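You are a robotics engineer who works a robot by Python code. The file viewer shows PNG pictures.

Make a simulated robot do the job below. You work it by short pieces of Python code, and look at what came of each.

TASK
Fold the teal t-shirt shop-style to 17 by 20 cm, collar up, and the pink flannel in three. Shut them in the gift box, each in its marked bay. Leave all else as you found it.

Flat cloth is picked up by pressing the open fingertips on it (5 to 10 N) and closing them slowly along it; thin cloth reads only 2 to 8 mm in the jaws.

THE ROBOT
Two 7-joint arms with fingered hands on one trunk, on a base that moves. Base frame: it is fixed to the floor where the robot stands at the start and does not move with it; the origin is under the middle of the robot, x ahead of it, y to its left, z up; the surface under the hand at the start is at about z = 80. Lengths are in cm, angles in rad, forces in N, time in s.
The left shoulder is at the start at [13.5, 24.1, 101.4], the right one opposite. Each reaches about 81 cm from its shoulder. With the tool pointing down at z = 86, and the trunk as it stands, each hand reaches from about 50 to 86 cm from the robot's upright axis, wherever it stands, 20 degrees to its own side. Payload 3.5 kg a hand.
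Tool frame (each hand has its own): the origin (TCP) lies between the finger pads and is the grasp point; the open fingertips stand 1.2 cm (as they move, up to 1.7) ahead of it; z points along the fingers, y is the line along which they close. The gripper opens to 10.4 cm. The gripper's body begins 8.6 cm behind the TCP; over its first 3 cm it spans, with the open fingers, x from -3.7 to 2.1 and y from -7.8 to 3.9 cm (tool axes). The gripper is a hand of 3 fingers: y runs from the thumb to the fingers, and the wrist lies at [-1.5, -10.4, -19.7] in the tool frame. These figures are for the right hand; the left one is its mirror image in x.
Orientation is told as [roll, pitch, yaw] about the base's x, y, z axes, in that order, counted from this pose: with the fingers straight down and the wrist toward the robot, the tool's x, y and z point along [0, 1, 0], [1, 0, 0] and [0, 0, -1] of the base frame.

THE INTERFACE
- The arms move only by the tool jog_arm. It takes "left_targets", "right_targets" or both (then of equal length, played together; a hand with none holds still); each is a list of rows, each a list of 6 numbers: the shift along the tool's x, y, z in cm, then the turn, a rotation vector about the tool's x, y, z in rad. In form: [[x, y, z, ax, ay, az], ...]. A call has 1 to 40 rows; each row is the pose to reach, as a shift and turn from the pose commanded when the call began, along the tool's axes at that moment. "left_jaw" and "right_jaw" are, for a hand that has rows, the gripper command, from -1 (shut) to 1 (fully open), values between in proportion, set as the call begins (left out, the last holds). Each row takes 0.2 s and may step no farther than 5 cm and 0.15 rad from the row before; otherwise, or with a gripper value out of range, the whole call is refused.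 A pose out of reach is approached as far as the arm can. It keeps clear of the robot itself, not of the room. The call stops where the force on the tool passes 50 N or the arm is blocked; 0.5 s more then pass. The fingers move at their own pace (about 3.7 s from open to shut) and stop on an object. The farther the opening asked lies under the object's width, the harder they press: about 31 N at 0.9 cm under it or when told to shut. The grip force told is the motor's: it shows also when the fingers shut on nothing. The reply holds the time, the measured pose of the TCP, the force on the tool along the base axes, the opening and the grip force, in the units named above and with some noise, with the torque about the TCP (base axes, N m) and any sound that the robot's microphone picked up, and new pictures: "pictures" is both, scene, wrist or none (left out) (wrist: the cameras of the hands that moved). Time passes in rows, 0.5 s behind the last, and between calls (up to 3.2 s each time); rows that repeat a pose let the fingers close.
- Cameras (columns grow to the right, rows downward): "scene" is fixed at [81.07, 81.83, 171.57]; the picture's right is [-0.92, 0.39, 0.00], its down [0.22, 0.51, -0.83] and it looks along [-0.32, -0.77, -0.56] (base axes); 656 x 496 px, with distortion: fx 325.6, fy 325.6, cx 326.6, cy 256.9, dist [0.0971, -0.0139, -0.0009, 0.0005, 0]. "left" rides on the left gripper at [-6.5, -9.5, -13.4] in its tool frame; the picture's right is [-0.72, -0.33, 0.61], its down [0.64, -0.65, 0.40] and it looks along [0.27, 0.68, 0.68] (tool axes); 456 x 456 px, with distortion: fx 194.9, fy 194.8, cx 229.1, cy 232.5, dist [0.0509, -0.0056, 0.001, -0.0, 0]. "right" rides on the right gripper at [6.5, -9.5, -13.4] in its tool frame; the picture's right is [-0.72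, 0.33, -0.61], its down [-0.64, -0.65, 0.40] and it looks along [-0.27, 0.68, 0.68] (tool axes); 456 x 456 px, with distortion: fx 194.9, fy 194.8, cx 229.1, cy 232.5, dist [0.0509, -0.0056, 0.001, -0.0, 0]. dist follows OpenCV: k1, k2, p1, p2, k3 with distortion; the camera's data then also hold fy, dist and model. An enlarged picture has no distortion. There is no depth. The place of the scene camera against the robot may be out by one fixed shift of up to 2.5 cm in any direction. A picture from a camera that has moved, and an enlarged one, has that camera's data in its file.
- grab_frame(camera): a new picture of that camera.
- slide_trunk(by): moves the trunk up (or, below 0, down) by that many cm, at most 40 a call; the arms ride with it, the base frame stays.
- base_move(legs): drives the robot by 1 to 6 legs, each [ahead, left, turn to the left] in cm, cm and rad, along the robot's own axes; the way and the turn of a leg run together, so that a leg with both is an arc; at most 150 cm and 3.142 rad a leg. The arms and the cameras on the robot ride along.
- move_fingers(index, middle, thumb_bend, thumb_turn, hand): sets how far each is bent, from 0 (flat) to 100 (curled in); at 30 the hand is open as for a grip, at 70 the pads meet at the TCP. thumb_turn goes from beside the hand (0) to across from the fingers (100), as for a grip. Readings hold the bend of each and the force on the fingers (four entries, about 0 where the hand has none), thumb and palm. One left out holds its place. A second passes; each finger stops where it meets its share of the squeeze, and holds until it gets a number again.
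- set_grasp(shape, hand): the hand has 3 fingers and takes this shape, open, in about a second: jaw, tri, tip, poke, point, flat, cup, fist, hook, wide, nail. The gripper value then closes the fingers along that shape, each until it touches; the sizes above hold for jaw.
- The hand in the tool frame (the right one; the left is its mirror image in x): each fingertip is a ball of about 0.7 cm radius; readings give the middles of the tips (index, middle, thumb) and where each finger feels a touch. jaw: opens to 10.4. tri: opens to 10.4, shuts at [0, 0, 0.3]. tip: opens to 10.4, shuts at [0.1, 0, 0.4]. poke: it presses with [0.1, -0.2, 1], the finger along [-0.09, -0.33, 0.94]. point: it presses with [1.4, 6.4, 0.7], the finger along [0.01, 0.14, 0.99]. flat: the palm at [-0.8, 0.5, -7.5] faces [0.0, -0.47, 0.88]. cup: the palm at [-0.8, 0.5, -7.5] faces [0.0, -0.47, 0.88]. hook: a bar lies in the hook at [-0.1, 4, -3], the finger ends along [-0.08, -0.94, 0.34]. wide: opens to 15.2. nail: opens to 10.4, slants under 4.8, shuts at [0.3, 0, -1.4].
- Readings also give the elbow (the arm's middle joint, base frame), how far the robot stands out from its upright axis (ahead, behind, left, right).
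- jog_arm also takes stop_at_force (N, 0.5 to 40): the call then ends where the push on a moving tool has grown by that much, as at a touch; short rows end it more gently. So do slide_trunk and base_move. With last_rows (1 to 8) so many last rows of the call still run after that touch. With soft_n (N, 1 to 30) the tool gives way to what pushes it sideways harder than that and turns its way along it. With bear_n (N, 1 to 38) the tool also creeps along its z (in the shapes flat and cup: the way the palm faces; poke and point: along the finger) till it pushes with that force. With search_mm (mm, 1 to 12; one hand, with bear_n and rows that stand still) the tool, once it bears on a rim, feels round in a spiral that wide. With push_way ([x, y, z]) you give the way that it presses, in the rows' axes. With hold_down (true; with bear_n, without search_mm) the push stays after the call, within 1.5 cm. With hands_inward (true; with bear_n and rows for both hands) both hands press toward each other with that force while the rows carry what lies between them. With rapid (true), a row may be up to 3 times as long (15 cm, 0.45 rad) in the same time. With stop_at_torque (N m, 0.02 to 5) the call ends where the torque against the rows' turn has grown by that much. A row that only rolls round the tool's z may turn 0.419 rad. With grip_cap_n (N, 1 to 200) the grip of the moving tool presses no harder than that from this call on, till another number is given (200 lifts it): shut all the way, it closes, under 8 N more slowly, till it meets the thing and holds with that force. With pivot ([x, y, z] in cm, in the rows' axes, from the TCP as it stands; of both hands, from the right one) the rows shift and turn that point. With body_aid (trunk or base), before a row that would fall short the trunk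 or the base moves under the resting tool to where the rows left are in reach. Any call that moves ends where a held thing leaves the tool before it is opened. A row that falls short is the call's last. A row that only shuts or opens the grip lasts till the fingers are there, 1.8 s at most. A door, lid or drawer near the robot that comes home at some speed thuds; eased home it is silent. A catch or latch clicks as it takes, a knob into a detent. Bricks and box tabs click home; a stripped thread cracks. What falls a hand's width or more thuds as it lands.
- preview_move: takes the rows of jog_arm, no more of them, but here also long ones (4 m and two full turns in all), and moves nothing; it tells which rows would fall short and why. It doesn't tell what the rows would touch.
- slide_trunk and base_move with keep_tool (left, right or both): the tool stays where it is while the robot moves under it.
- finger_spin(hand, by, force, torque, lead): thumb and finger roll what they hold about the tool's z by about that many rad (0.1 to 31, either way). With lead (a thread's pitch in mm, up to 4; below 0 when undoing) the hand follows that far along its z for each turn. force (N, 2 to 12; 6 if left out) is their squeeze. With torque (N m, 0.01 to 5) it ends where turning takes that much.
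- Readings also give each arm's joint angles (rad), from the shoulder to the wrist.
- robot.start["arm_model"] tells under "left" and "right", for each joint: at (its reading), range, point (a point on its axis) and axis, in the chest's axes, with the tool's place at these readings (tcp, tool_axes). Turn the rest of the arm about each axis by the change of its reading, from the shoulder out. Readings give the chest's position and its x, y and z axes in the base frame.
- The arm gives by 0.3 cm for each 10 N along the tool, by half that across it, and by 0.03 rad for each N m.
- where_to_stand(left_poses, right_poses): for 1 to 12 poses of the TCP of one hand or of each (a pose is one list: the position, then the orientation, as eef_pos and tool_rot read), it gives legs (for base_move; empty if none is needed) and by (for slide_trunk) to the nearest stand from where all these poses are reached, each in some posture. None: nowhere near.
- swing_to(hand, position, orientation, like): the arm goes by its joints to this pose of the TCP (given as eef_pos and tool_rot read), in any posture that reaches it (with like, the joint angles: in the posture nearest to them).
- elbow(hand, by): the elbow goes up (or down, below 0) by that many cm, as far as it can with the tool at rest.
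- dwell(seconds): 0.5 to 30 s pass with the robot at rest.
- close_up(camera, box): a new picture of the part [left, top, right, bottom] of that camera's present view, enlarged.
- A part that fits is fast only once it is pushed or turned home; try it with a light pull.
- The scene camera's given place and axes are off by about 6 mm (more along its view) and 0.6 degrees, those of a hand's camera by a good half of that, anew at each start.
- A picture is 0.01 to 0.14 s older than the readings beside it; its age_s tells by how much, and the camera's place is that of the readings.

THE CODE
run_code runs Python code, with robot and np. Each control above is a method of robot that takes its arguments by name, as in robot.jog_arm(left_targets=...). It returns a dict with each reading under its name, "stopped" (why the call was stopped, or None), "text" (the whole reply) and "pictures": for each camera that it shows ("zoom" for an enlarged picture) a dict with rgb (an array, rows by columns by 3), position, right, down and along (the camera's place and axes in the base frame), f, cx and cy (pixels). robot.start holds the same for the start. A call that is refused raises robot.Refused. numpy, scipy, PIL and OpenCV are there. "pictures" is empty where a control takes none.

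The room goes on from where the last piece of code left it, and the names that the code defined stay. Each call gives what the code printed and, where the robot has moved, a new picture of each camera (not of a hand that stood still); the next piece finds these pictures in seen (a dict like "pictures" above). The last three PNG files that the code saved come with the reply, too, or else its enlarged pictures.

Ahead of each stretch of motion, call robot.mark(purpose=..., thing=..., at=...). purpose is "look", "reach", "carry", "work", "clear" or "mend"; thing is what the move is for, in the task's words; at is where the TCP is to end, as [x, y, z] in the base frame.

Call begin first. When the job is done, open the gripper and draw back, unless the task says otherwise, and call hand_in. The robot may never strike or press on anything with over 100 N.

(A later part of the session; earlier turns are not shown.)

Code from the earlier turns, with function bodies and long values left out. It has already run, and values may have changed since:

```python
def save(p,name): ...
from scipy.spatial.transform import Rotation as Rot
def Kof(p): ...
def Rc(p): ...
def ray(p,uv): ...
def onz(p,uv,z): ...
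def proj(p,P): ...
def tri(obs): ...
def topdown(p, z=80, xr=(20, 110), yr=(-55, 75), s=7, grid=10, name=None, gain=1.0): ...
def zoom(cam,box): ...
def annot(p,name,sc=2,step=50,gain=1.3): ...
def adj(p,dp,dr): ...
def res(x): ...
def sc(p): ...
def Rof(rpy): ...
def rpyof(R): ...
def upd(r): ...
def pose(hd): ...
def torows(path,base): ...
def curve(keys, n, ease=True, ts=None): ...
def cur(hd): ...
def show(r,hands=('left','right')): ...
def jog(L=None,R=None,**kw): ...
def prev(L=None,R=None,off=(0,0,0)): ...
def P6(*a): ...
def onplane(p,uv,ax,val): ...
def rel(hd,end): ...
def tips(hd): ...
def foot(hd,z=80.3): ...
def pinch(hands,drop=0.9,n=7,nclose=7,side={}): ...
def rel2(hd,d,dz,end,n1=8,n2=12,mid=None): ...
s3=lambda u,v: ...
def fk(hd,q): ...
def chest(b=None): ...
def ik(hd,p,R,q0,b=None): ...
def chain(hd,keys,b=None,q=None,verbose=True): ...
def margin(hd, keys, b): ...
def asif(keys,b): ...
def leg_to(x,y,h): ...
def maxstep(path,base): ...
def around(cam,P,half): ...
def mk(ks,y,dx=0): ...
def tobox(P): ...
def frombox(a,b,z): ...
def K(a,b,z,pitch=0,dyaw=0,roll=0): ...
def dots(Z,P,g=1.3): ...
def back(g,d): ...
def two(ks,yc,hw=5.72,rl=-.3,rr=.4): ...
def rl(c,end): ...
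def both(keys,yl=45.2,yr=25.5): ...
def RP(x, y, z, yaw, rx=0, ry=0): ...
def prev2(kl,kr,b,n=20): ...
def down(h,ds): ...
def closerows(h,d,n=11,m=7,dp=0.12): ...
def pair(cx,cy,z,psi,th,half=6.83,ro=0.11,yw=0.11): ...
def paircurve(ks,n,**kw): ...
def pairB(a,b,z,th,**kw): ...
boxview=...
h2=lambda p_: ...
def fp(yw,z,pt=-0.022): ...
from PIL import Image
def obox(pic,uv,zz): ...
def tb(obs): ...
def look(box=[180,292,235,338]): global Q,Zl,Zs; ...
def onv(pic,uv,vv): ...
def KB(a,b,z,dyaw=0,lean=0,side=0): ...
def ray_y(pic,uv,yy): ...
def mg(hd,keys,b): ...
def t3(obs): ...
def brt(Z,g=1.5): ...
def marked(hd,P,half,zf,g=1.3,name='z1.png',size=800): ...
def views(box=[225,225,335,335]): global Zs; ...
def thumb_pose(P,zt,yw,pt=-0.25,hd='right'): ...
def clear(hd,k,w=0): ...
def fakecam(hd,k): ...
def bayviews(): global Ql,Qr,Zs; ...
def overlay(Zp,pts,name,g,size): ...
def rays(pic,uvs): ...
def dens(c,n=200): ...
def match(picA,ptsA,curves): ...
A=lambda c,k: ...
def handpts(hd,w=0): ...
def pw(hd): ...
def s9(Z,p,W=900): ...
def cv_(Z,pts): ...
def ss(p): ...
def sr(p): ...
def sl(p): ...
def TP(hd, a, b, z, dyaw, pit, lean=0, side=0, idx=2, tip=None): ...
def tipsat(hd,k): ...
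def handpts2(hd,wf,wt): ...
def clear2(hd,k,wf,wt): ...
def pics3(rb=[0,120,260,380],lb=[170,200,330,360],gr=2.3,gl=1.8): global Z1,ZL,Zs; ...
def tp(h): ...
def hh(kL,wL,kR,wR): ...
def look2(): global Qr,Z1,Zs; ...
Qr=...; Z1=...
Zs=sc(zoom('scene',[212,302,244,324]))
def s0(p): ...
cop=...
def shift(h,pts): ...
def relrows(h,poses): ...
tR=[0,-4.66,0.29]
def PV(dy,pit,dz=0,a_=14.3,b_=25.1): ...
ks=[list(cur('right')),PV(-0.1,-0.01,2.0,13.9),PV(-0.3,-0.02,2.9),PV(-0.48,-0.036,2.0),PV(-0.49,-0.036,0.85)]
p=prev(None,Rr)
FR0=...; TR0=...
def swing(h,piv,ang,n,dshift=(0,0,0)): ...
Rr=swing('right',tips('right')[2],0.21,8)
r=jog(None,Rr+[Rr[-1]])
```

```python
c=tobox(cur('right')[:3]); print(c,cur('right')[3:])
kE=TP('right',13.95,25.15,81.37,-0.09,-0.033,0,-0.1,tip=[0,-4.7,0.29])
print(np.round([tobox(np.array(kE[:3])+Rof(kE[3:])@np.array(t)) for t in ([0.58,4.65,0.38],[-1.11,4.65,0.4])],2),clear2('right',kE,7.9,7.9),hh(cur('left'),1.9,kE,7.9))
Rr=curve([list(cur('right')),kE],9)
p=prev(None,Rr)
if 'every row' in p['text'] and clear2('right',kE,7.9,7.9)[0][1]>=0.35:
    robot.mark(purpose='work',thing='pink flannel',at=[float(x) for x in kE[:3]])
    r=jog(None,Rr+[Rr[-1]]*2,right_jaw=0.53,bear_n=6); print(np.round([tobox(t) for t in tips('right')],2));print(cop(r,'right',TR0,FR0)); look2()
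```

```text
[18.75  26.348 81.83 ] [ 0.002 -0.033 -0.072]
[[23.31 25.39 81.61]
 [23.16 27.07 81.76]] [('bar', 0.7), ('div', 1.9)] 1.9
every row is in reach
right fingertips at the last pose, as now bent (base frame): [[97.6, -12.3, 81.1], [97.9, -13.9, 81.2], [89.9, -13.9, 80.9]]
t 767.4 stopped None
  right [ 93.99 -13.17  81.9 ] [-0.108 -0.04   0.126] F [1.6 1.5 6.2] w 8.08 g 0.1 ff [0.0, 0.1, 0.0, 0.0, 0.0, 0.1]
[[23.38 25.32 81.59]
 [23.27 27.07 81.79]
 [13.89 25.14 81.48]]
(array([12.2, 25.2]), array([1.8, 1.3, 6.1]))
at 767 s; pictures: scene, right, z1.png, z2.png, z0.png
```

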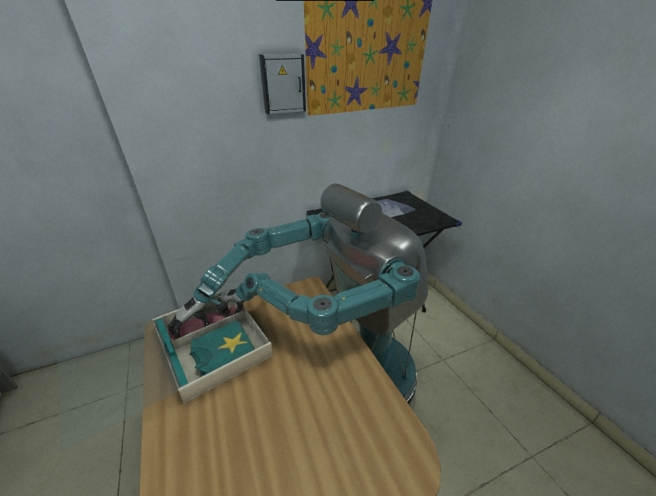

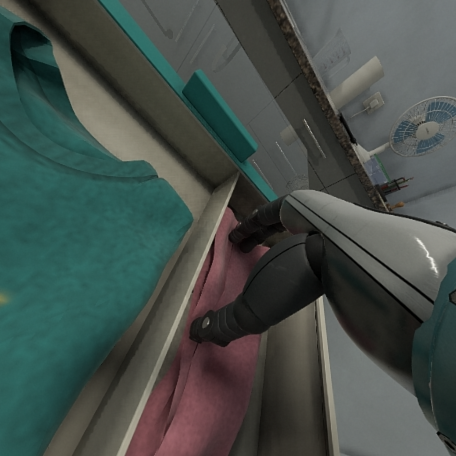

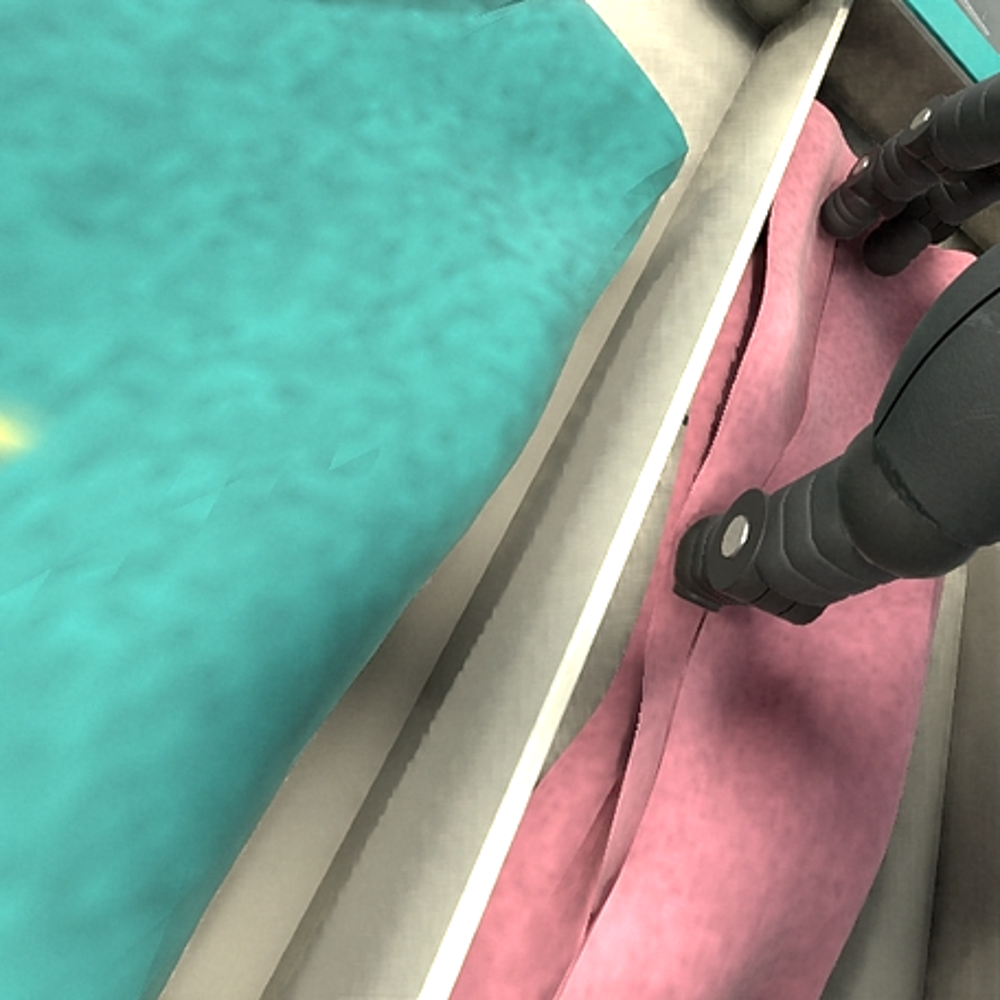

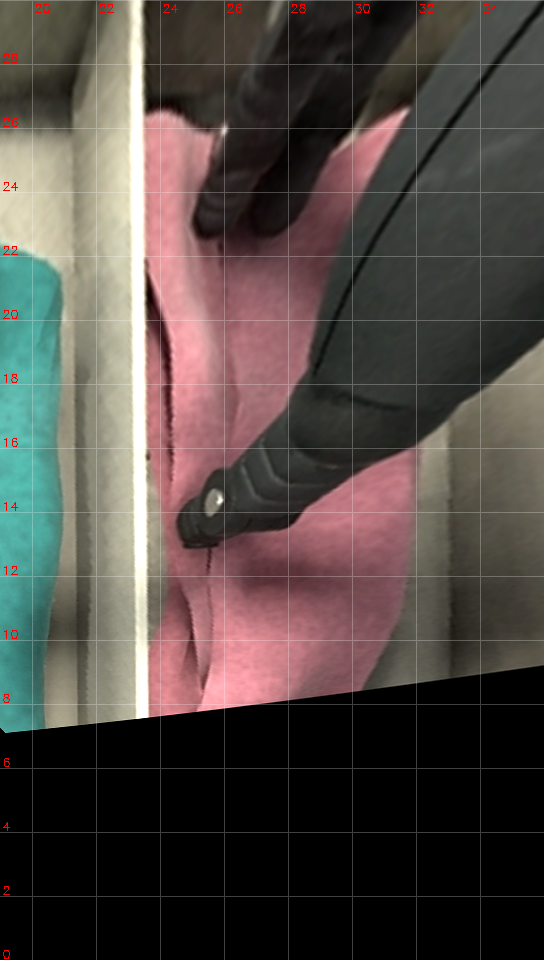

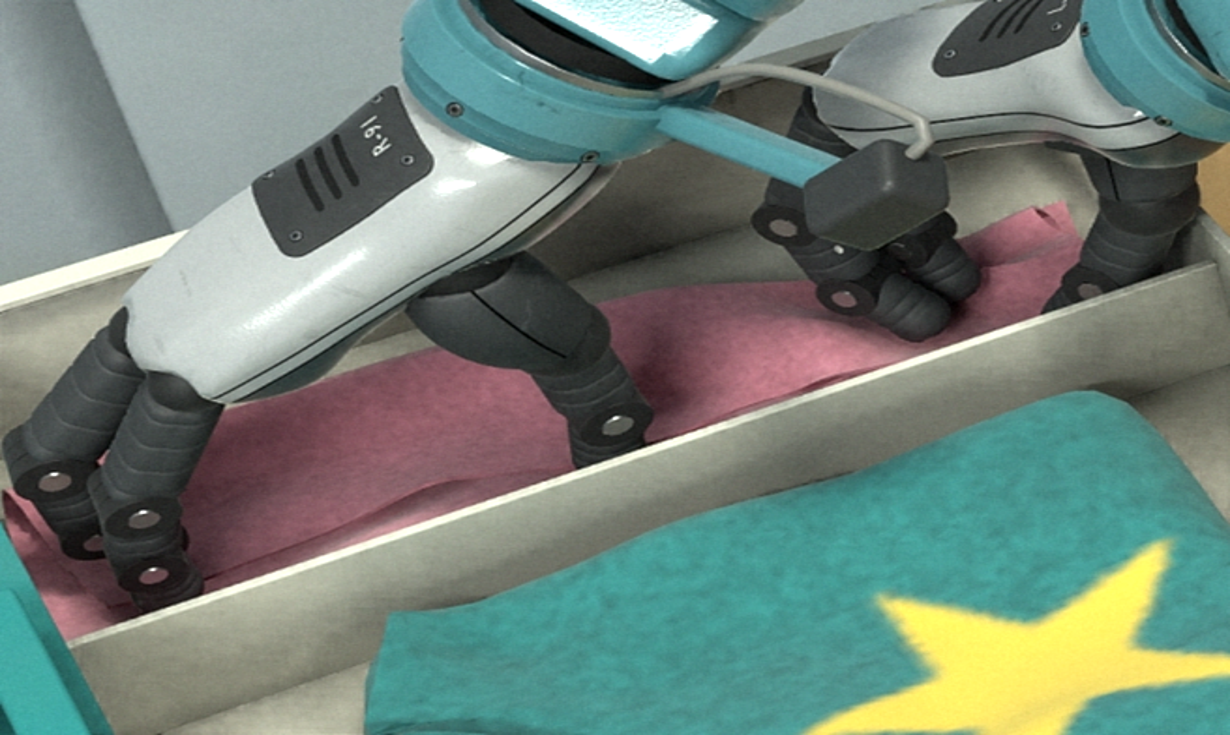

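```python
ks=[list(cur('right')),list(cur('right')+np.array([0,0,2.4,0,0,0])),KB(18.3,27.6,87.0,0.0,0.0),KB(18.1,30.0,87.6,0.05,0.0)]
Rr=curve(ks,11)
print([clear2('right',k,8.1,8.1)[0] for k in Rr],[hh(cur('left'),1.9,k,8) for k in Rr])
p=prev(None,Rr)
if 'every row' in p['text'] and min(clear2('right',k,8.1,8.1)[0][1] for k in Rr)>=0.35:
    robot.mark(purpose='clear',thing='pink flannel',at=[float(x) for x in ks[-1][:3]])
    r=jog(None,Rr)
    if r['stopped']: r=jog(None,curve([list(cur('right')),ks[2],ks[3]],8))
    tp('right'); tp('left'); look2()
```

```text
[('bar', 0.4), ('bar', 0.5), ('bar', 0.5), ('bar', 0.6), ('bar', 0.7), ('bar', 1.0), ('bar', 1.3), ('bar', 1.5), ('bar', 1.7), ('rail', 1.8), ('rail', 1.3)] [2.4, 2.3, 2.2, 2.3, 2.3, 2.0, 2.5, 2.9, 2.5, 2.5, 2.6]
every row is in reach
right fingertips at the last pose, as now bent (base frame): [[98.7, -16.0, 86.8], [99.2, -17.6, 86.8], [89.7, -19.1, 86.8]]
t 770.0 stopped None
  right [ 94.37 -17.78  87.18] [ 0.003 -0.005  0.26 ] F [0.  0.7 0.3] w 8.05 g 0.0 ff [0.0, 0.0, 0.0, 0.0, 0.0, 0.1]
right [[22.7, 29.2, 86.8], [22.8, 31.0, 86.8], [13.3, 30.3, 86.9]]
left [[5.1, 27.2, 81.9], [6.4, 26.0, 81.9], [3.2, 24.3, 81.5]]
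at 770 s; pictures: scene, right, z1.png, z2.png, z0.png
```

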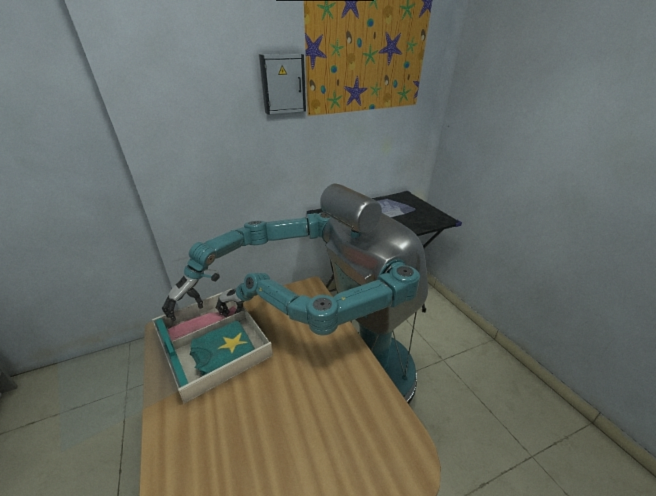

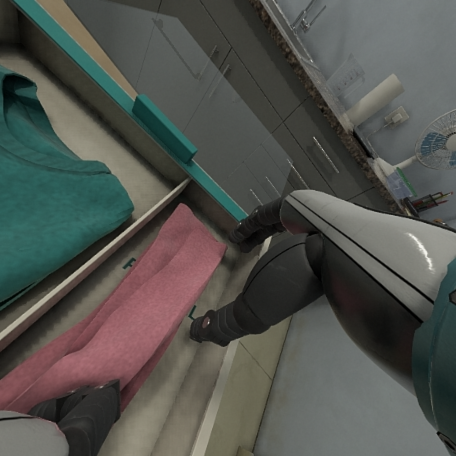

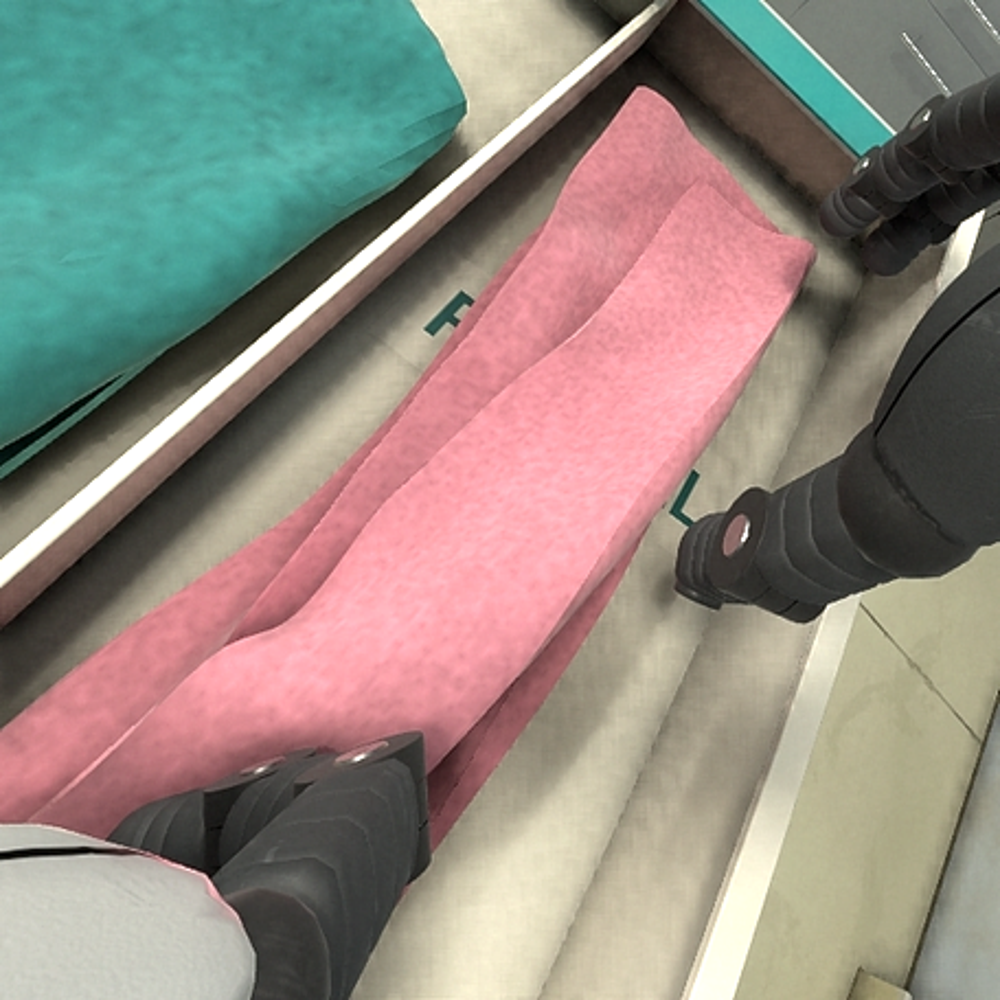

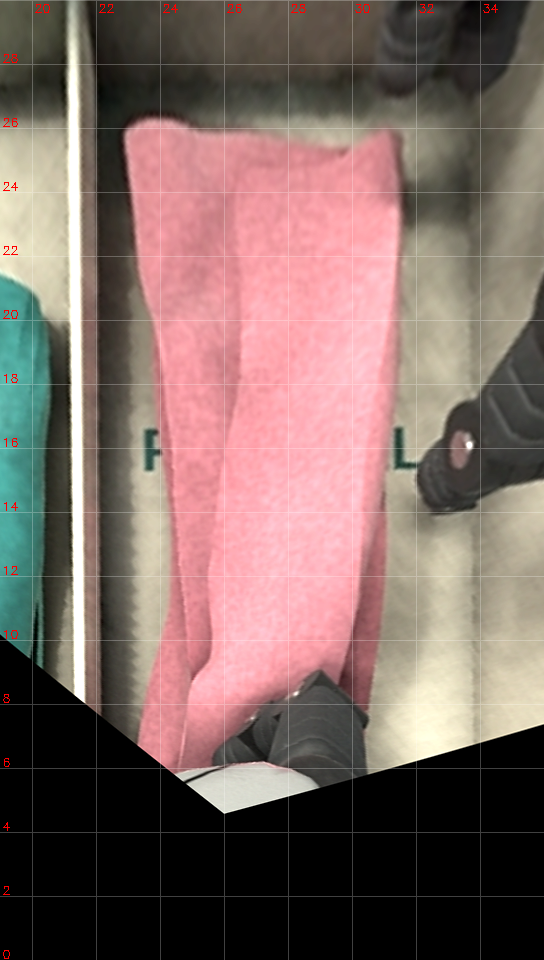

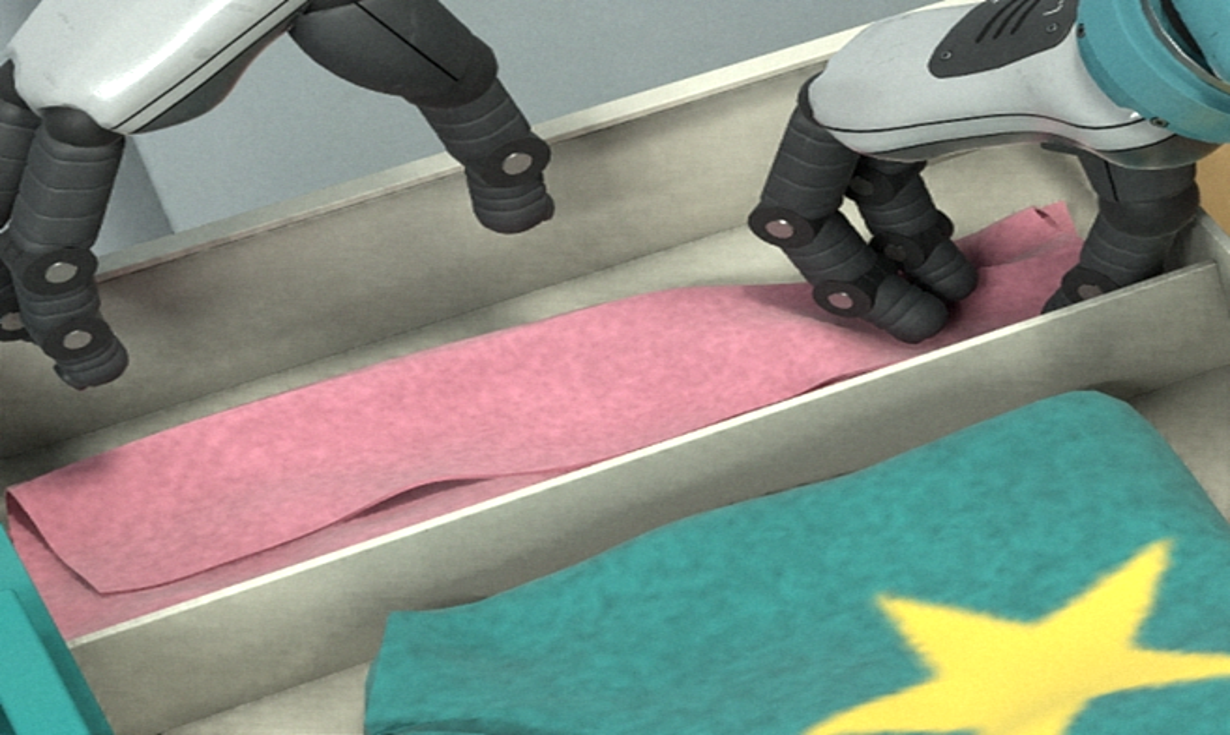

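```python
print('far nose',tb([(Zs,ss((8,490))),(Z1,sr((812,242)))]),'far corner',tb([(Zs,ss((102,592))),(Z1,sr((698,180)))]))
Z1T=Z1; QrT=Qr
ks=[list(cur('right')),KB(17.4,28.9,88.0,0.6,0.1),KB(16.0,28.2,86.8,1.3,0.24)]
Rr=curve(ks,13)
ws=np.clip(8.0-0.56*(np.arange(13)-0.5),2.0,8.0)
print([clear('right',k,w)[:2] for k,w in zip(Rr,ws)],[hh(cur('left'),1.9,k,w) for k,w in zip(Rr,ws)])
p=prev(None,Rr)
if 'every row' in p['text'] and min(clear('right',k,w)[1] for k,w in zip(Rr,ws))>=0.6:
    robot.mark(purpose='reach',thing='pink flannel',at=[float(x) for x in ks[-1][:3]])
    jog([pose('left')]*13,Rr,right_jaw=-0.6,left_jaw=-0.6); tp('right'); tp('left')
    Z1=zoom('right',[0,150,300,450]); Image.fromarray(brt(Z1,2.3)).resize((1000,1000),Image.BICUBIC).save('z1.png')
    Qr=robot.grab_frame(camera='right')['pictures']['right']
    boxview(Qr,81.0,'z2.png',2.2,ar=(0,30),br=(19,36),s=32)
    Zs=sc(zoom('scene',[168,296,245,342])); Image.fromarray(brt(Zs,1.6)).resize((1230,735),Image.BICUBIC).save('z0.png')
```

```text
far nose (array([25.5, 31. , 81.9]), array([0.02, 0.02])) far corner (array([24.8, 26.6, 81.1]), array([0.05, 0.05]))
[('rail', 1.6), ('rail', 1.6), ('rail', 1.6), ('rail', 1.7), ('rail', 1.7), ('rail', 1.7), ('rail', 1.7), ('rail', 1.7), ('rail', 1.8), ('rail', 1.9), ('rail', 2.0), ('rail', 2.1), ('rail', 2.0)] [2.4, 2.9, 3.4, 2.6, 2.6, 3.5, 4.2, 3.8, 3.7, 3.9, 4.2, 4.7, 4.6]
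every row is in reach
right fingertips at the last pose, as now bent (base frame): [[91.7, -11.7, 86.5], [93.3, -11.8, 86.9], [91.7, -21.2, 86.2]]
t 773.1 stopped None
  left [ 79.97 -16.2   81.87] [ 0.003 -0.143 -0.588] F [-0.1 -0.1  3.8] w 1.57 g 0.7 ff [0.1, 0.0, 0.1, 0.0, 0.0, 0.0]
  right [ 91.95 -16.39  86.74] [-0.229 -0.061  1.518] F [-0.2  0.3 -0.3] w 2.1 g 0.1 ff [0.0, 0.0, 0.0, 0.0, 0.0, 0.0]
right [[16.1, 26.4, 86.3], [17.6, 26.9, 86.7], [15.6, 30.0, 86.3]]
left [[4.9, 26.9, 81.7], [6.0, 25.8, 81.6], [3.5, 24.7, 81.6]]
at 773 s; pictures: scene, right, left, z1.png, z2.png, z0.png
```

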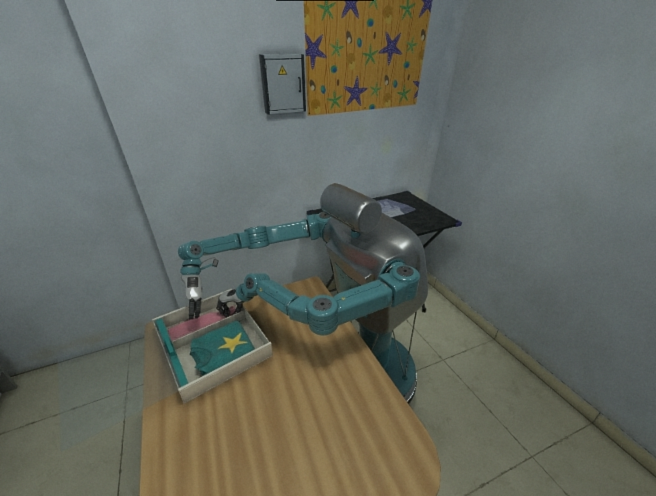

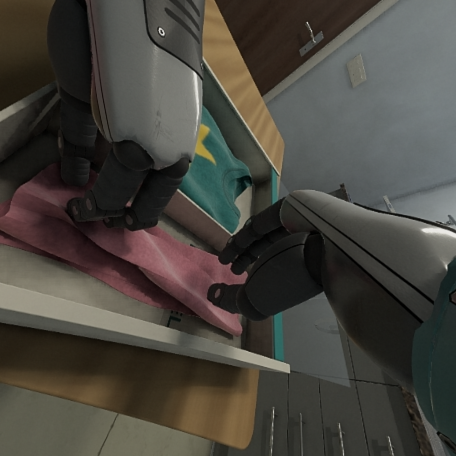

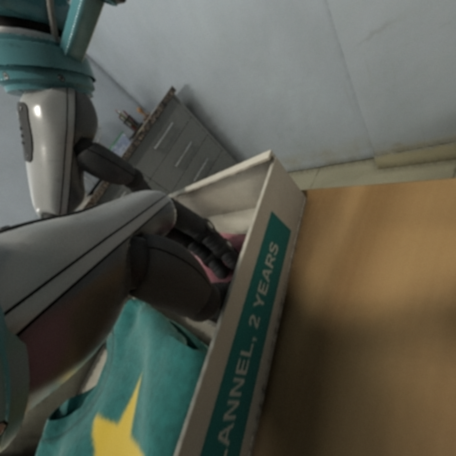

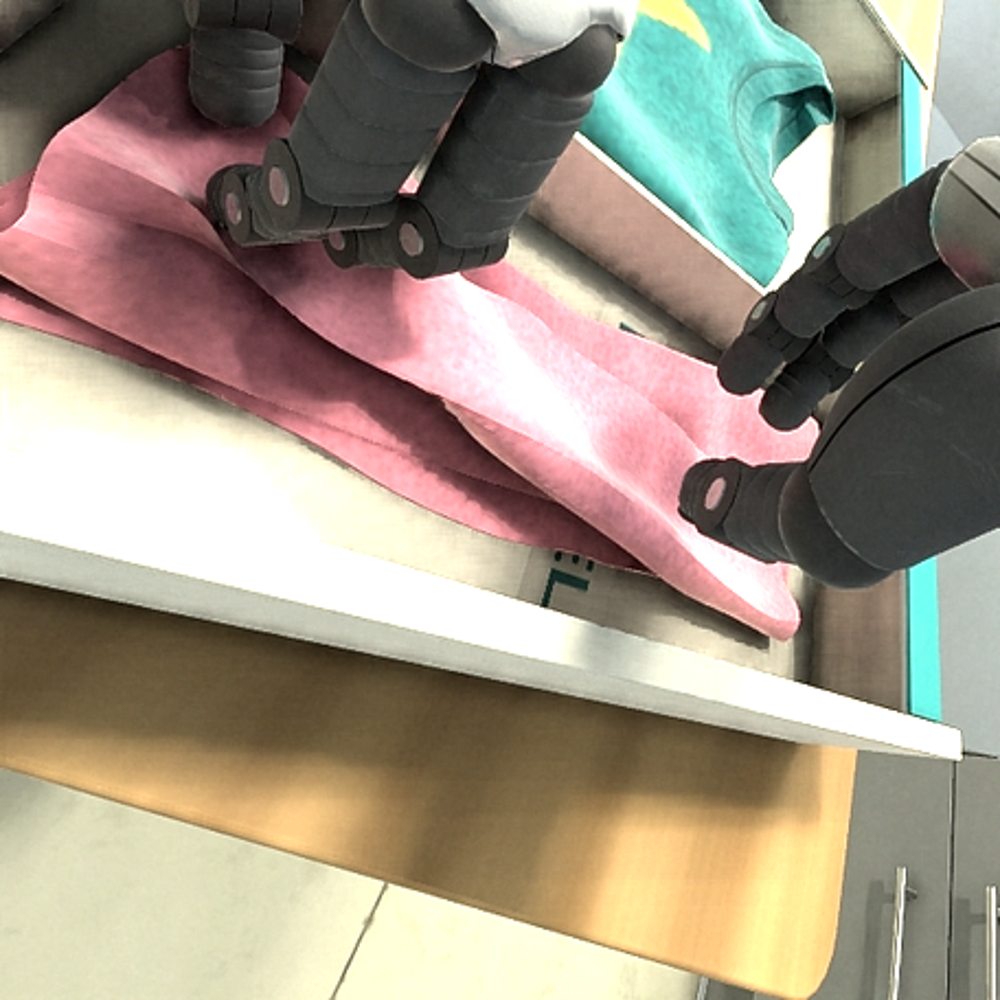

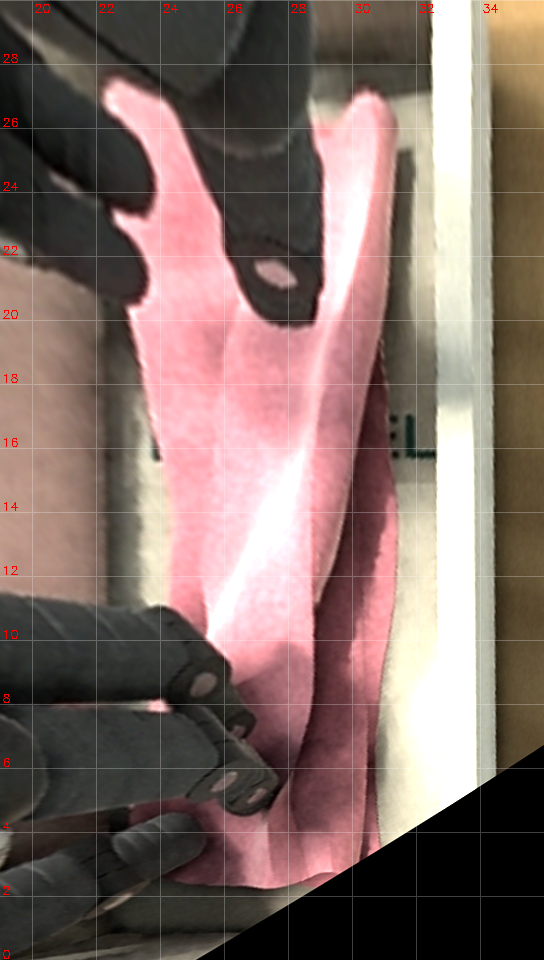

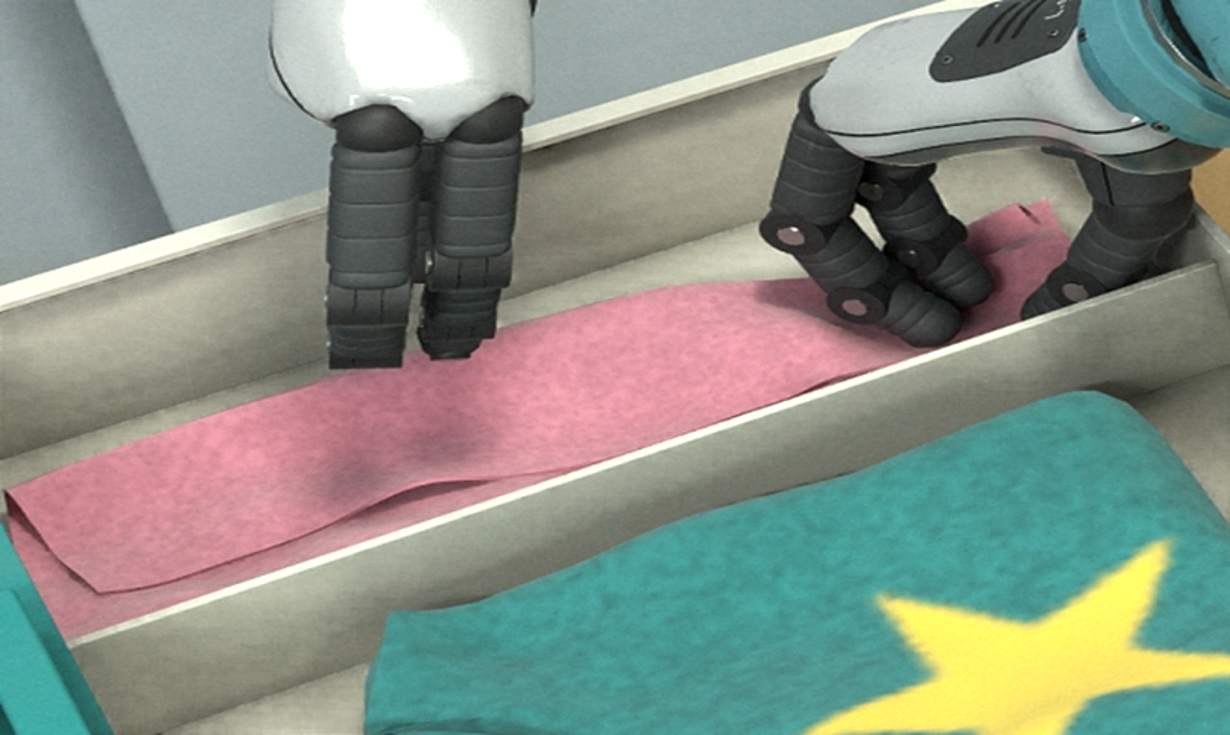

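```python
A_=12.9
ks=[list(cur('right')),KB(A_+0.3,28.75,85.0,1.38,0.17,-0.08),KB(A_,28.85,83.5,1.42,0.14,-0.07),KB(A_,28.8,82.6,1.42,0.14,-0.04),KB(A_,28.2,82.2,1.42,0.14,0.03),KB(A_,27.6,82.0,1.42,0.14,0.07)]
Rr=curve(ks,15)
print([clear2('right',k,2.1,2.1)[0] for k in Rr],[hh(cur('left'),1.6,k,2.1) for k in Rr],tipsat('right',ks[-1]))
p=prev(None,Rr)
if 'every row' in p['text'] and min(clear2('right',k,2.1,2.1)[0][1] for k in Rr)>=0.3 and min(hh(cur('left'),1.6,k,2.1) for k in Rr)>=0.9:
    robot.mark(purpose='work',thing='pink flannel',at=[float(x) for x in ks[-1][:3]])
    r=jog(None,Rr+[Rr[-1]]); tp('right'); TR0=np.array(r['right_ft_torque']); FR0=np.array(r['right_ft_force'])
    pics3(rb=[90,140,320,370])
```

```text
[('rail', 1.9), ('rail', 1.8), ('rail', 1.6), ('rail', 1.5), ('rail', 1.2), ('rail', 1.0), ('rail', 0.9), ('rail', 0.8), ('rail', 0.8), ('rail', 0.6), ('rail', 0.5), ('rail', 0.6), ('rail', 0.7), ('rail', 0.9), ('rail', 1.0)] [4.3, 3.9, 3.5, 3.0, 2.6, 2.4, 2.4, 2.0, 1.6, 1.4, 1.4, 1.3, 1.3, 1.3, 1.4] [[12.7, 25.8, 81.6], [14.3, 26.1, 81.9], [12.7, 29.4, 81.5]]
every row is in reach
right fingertips at the last pose, as now bent (base frame): [[88.1, -14.8, 81.7], [89.7, -14.6, 81.9], [88.9, -18.2, 81.6]]
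t 776.5 stopped None
  right [ 88.72 -16.49  82.04] [-0.127 -0.089  1.646] F [-0.3 -0.3  0.3] w 2.1 g 0.1 ff [0.0, 0.0, 0.1, 0.0, 0.0, 0.1]
right [[12.6, 25.8, 81.7], [14.2, 26.1, 81.9], [12.7, 29.4, 81.6]]
at 777 s; pictures: scene, right, z1.png, z0.png, z4.png
```

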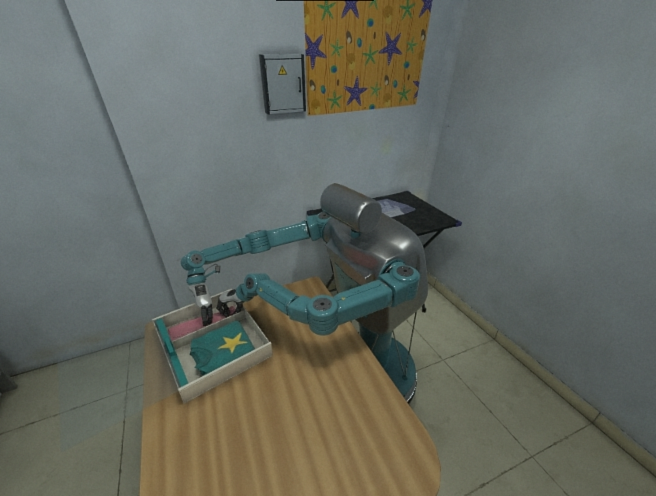

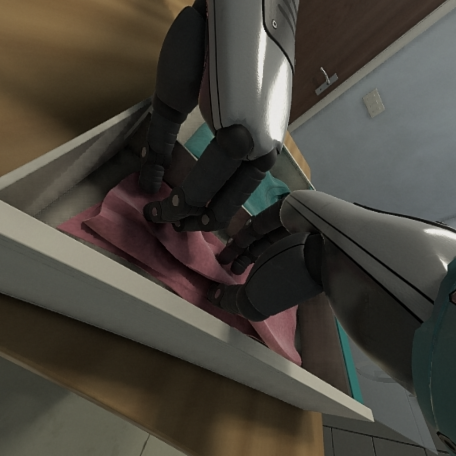

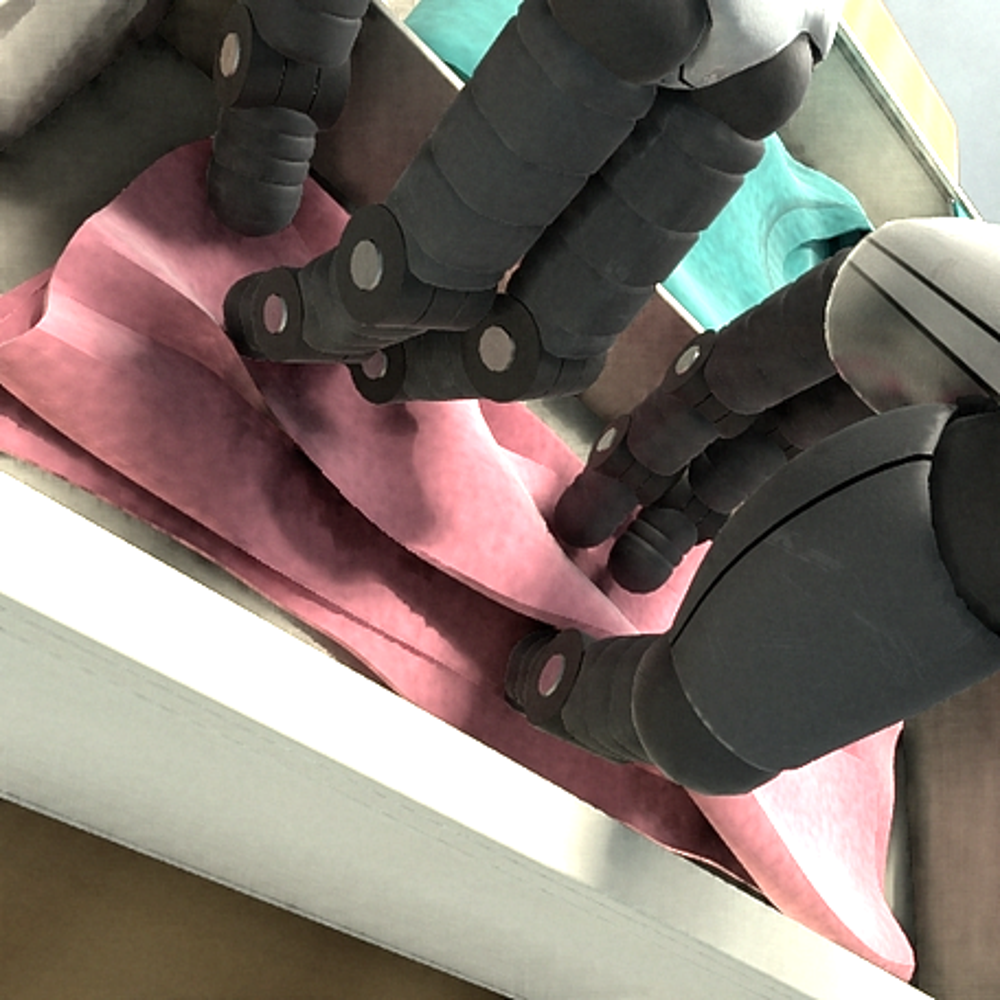

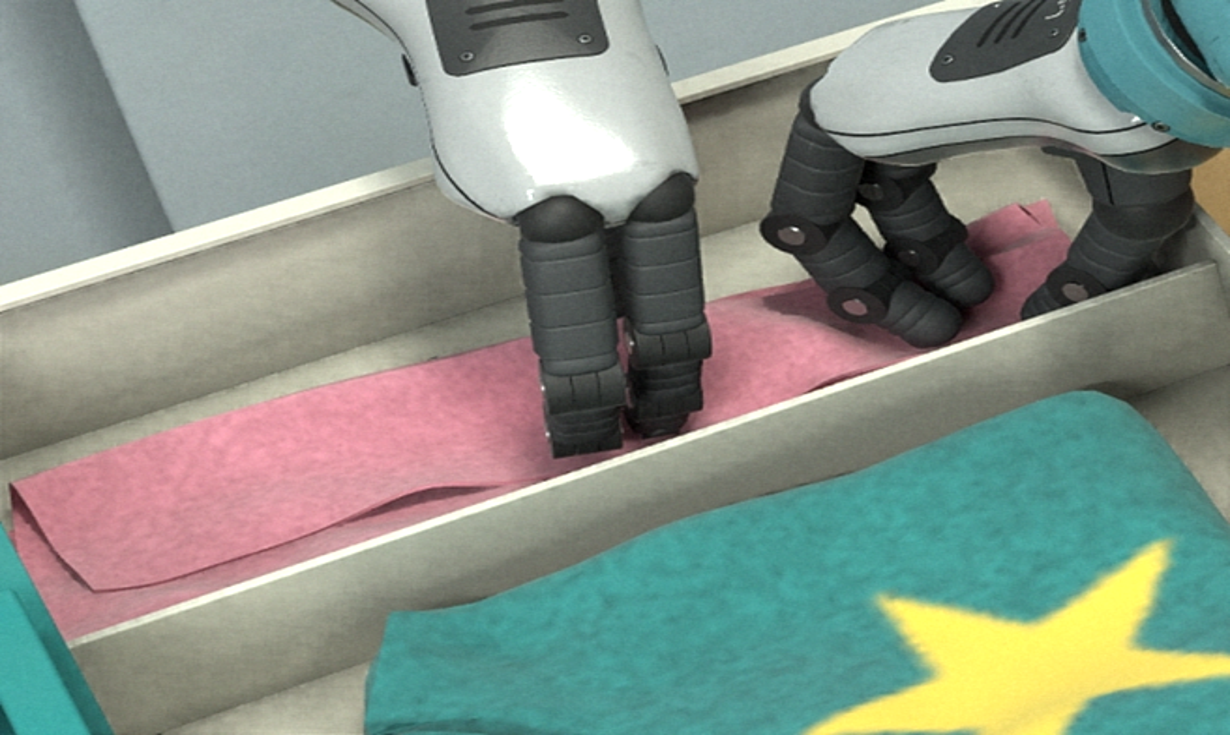

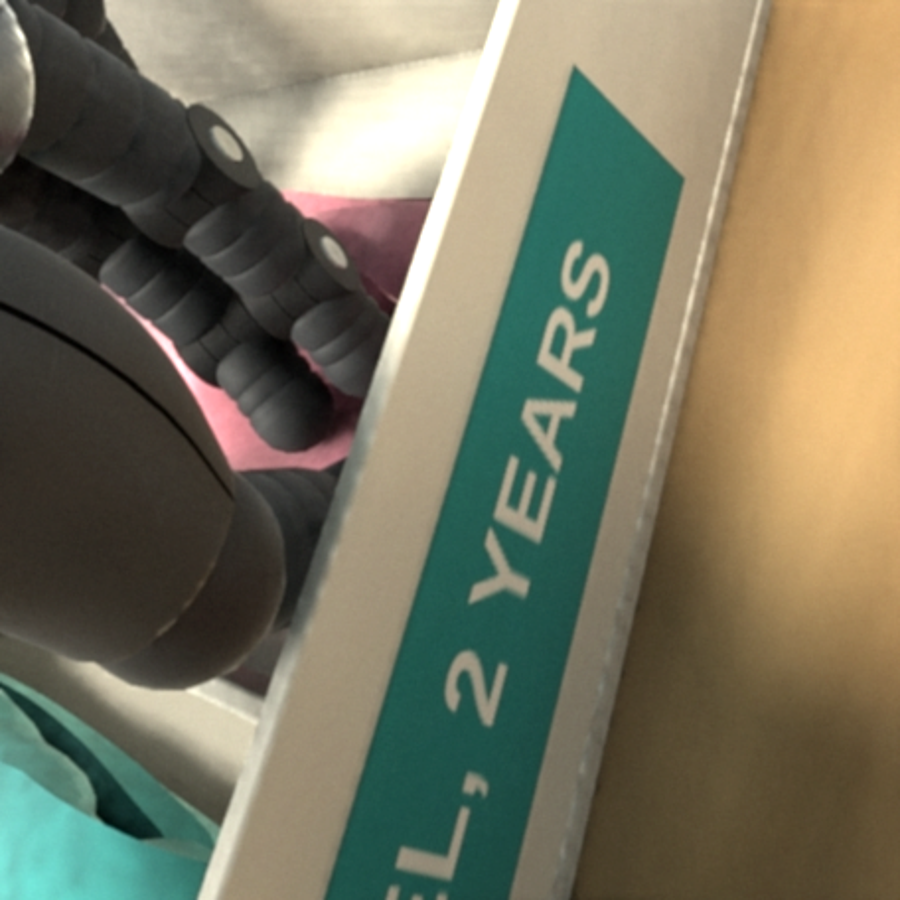

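```python
for nm,p in dict(f0=(150,505),f1=(310,595),f2=(400,645),f3=(470,685),b1=(390,690),b2=(680,850),e1=(490,440),e2=(535,462),e3=(556,485),l1=(540,410),l2=(590,460),n1=(400,545),n2=(510,600),n3=(690,792)).items(): print(nm,obox(Z1,sr(p),80.8),obox(Z1,sr(p),81.8))
Z=marked('right',tips('right').mean(0),45,80.8,2.6,'z1.png',900)
```

```text
f0 [ 5.5 30.5 80.8] [ 5.3 31.  81.8]
f1 [ 8.4 30.4 80.8] [ 8.  30.9 81.8]
f2 [10.2 30.3 80.8] [ 9.7 30.8 81.8]
f3 [11.9 30.3 80.8] [11.2 30.8 81.8]
b1 [10.4 31.1 80.8] [ 9.8 31.6 81.8]
b2 [18.2 30.9 80.8] [17.  31.4 81.8]
e1 [10.5 25.2 80.8] [10.  26.1 81.8]
e2 [11.8 24.9 80.8] [11.2 25.8 81.8]
e3 [12.6 25.  80.8] [11.8 26.  81.8]
l1 [11.5 23.5 80.8] [10.9 24.5 81.8]
l2 [13.3 23.7 80.8] [12.6 24.7 81.8]
n1 [ 9.5 28.7 80.8] [ 9.  29.3 81.8]
n2 [12.2 28.3 80.8] [11.5 29.  81.8]
n3 [18.3 29.7 80.8] [17.1 30.3 81.8]
at 777 s; pictures: z1.png
```

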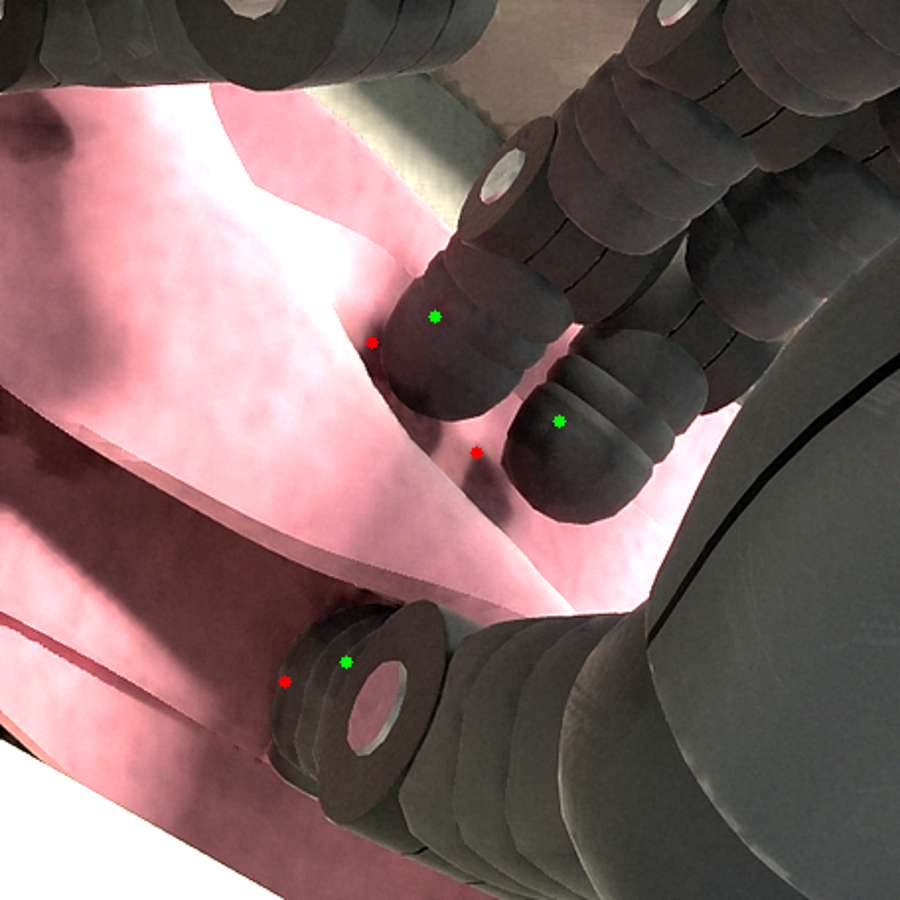

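```python
r=upd(robot.jog_arm(right_targets=down('right',[0.2,0.4,0.5,0.5]),bear_n=7,push_way=pw('right')));show(r,['right']);print(np.round([tobox(t) for t in tips('right')],2));print(cop(r,'right',TR0,FR0))
r=upd(robot.move_fingers(index=53,middle=53,thumb_bend=52,hand='right'));show(r,['right']);print(np.round([tobox(t) for t in tips('right')],2),r['right_bend']);print(cop(r,'right',TR0,FR0))
pics3(rb=[90,140,320,370])
```

```text
t 777.7 stopped None
  right [ 88.73 -16.49  81.99] [-0.131 -0.084  1.646] F [-0.6 -1.1  8.5] w 1.99 g 0.1 ff [0.0, 0.1, 0.1, 0.0, 0.1, 0.0]
[[12.61 25.85 81.6 ]
 [14.22 26.14 81.87]
 [12.66 29.45 81.53]]
(array([11.7, 30.4]), array([-0.3, -0.8,  8.2]))
t 778.6 stopped None
  right [ 88.7  -16.26  81.94] [-0.131 -0.087  1.648] F [-1.1  2.6  7.2] w 3.88 g 0.1 ff [0.1, 0.0, 0.0, 0.1, 0.0, 0.0]
[[12.76 24.51 81.64]
 [14.32 24.68 81.93]
 [12.71 29.9  81.47]] [53.0, 53.0, 55.0, 100.0]
(array([12.7, 30.4]), array([-0.8,  2.9,  6.9]))
at 779 s; pictures: scene, right, z1.png, z0.png, z4.png
```

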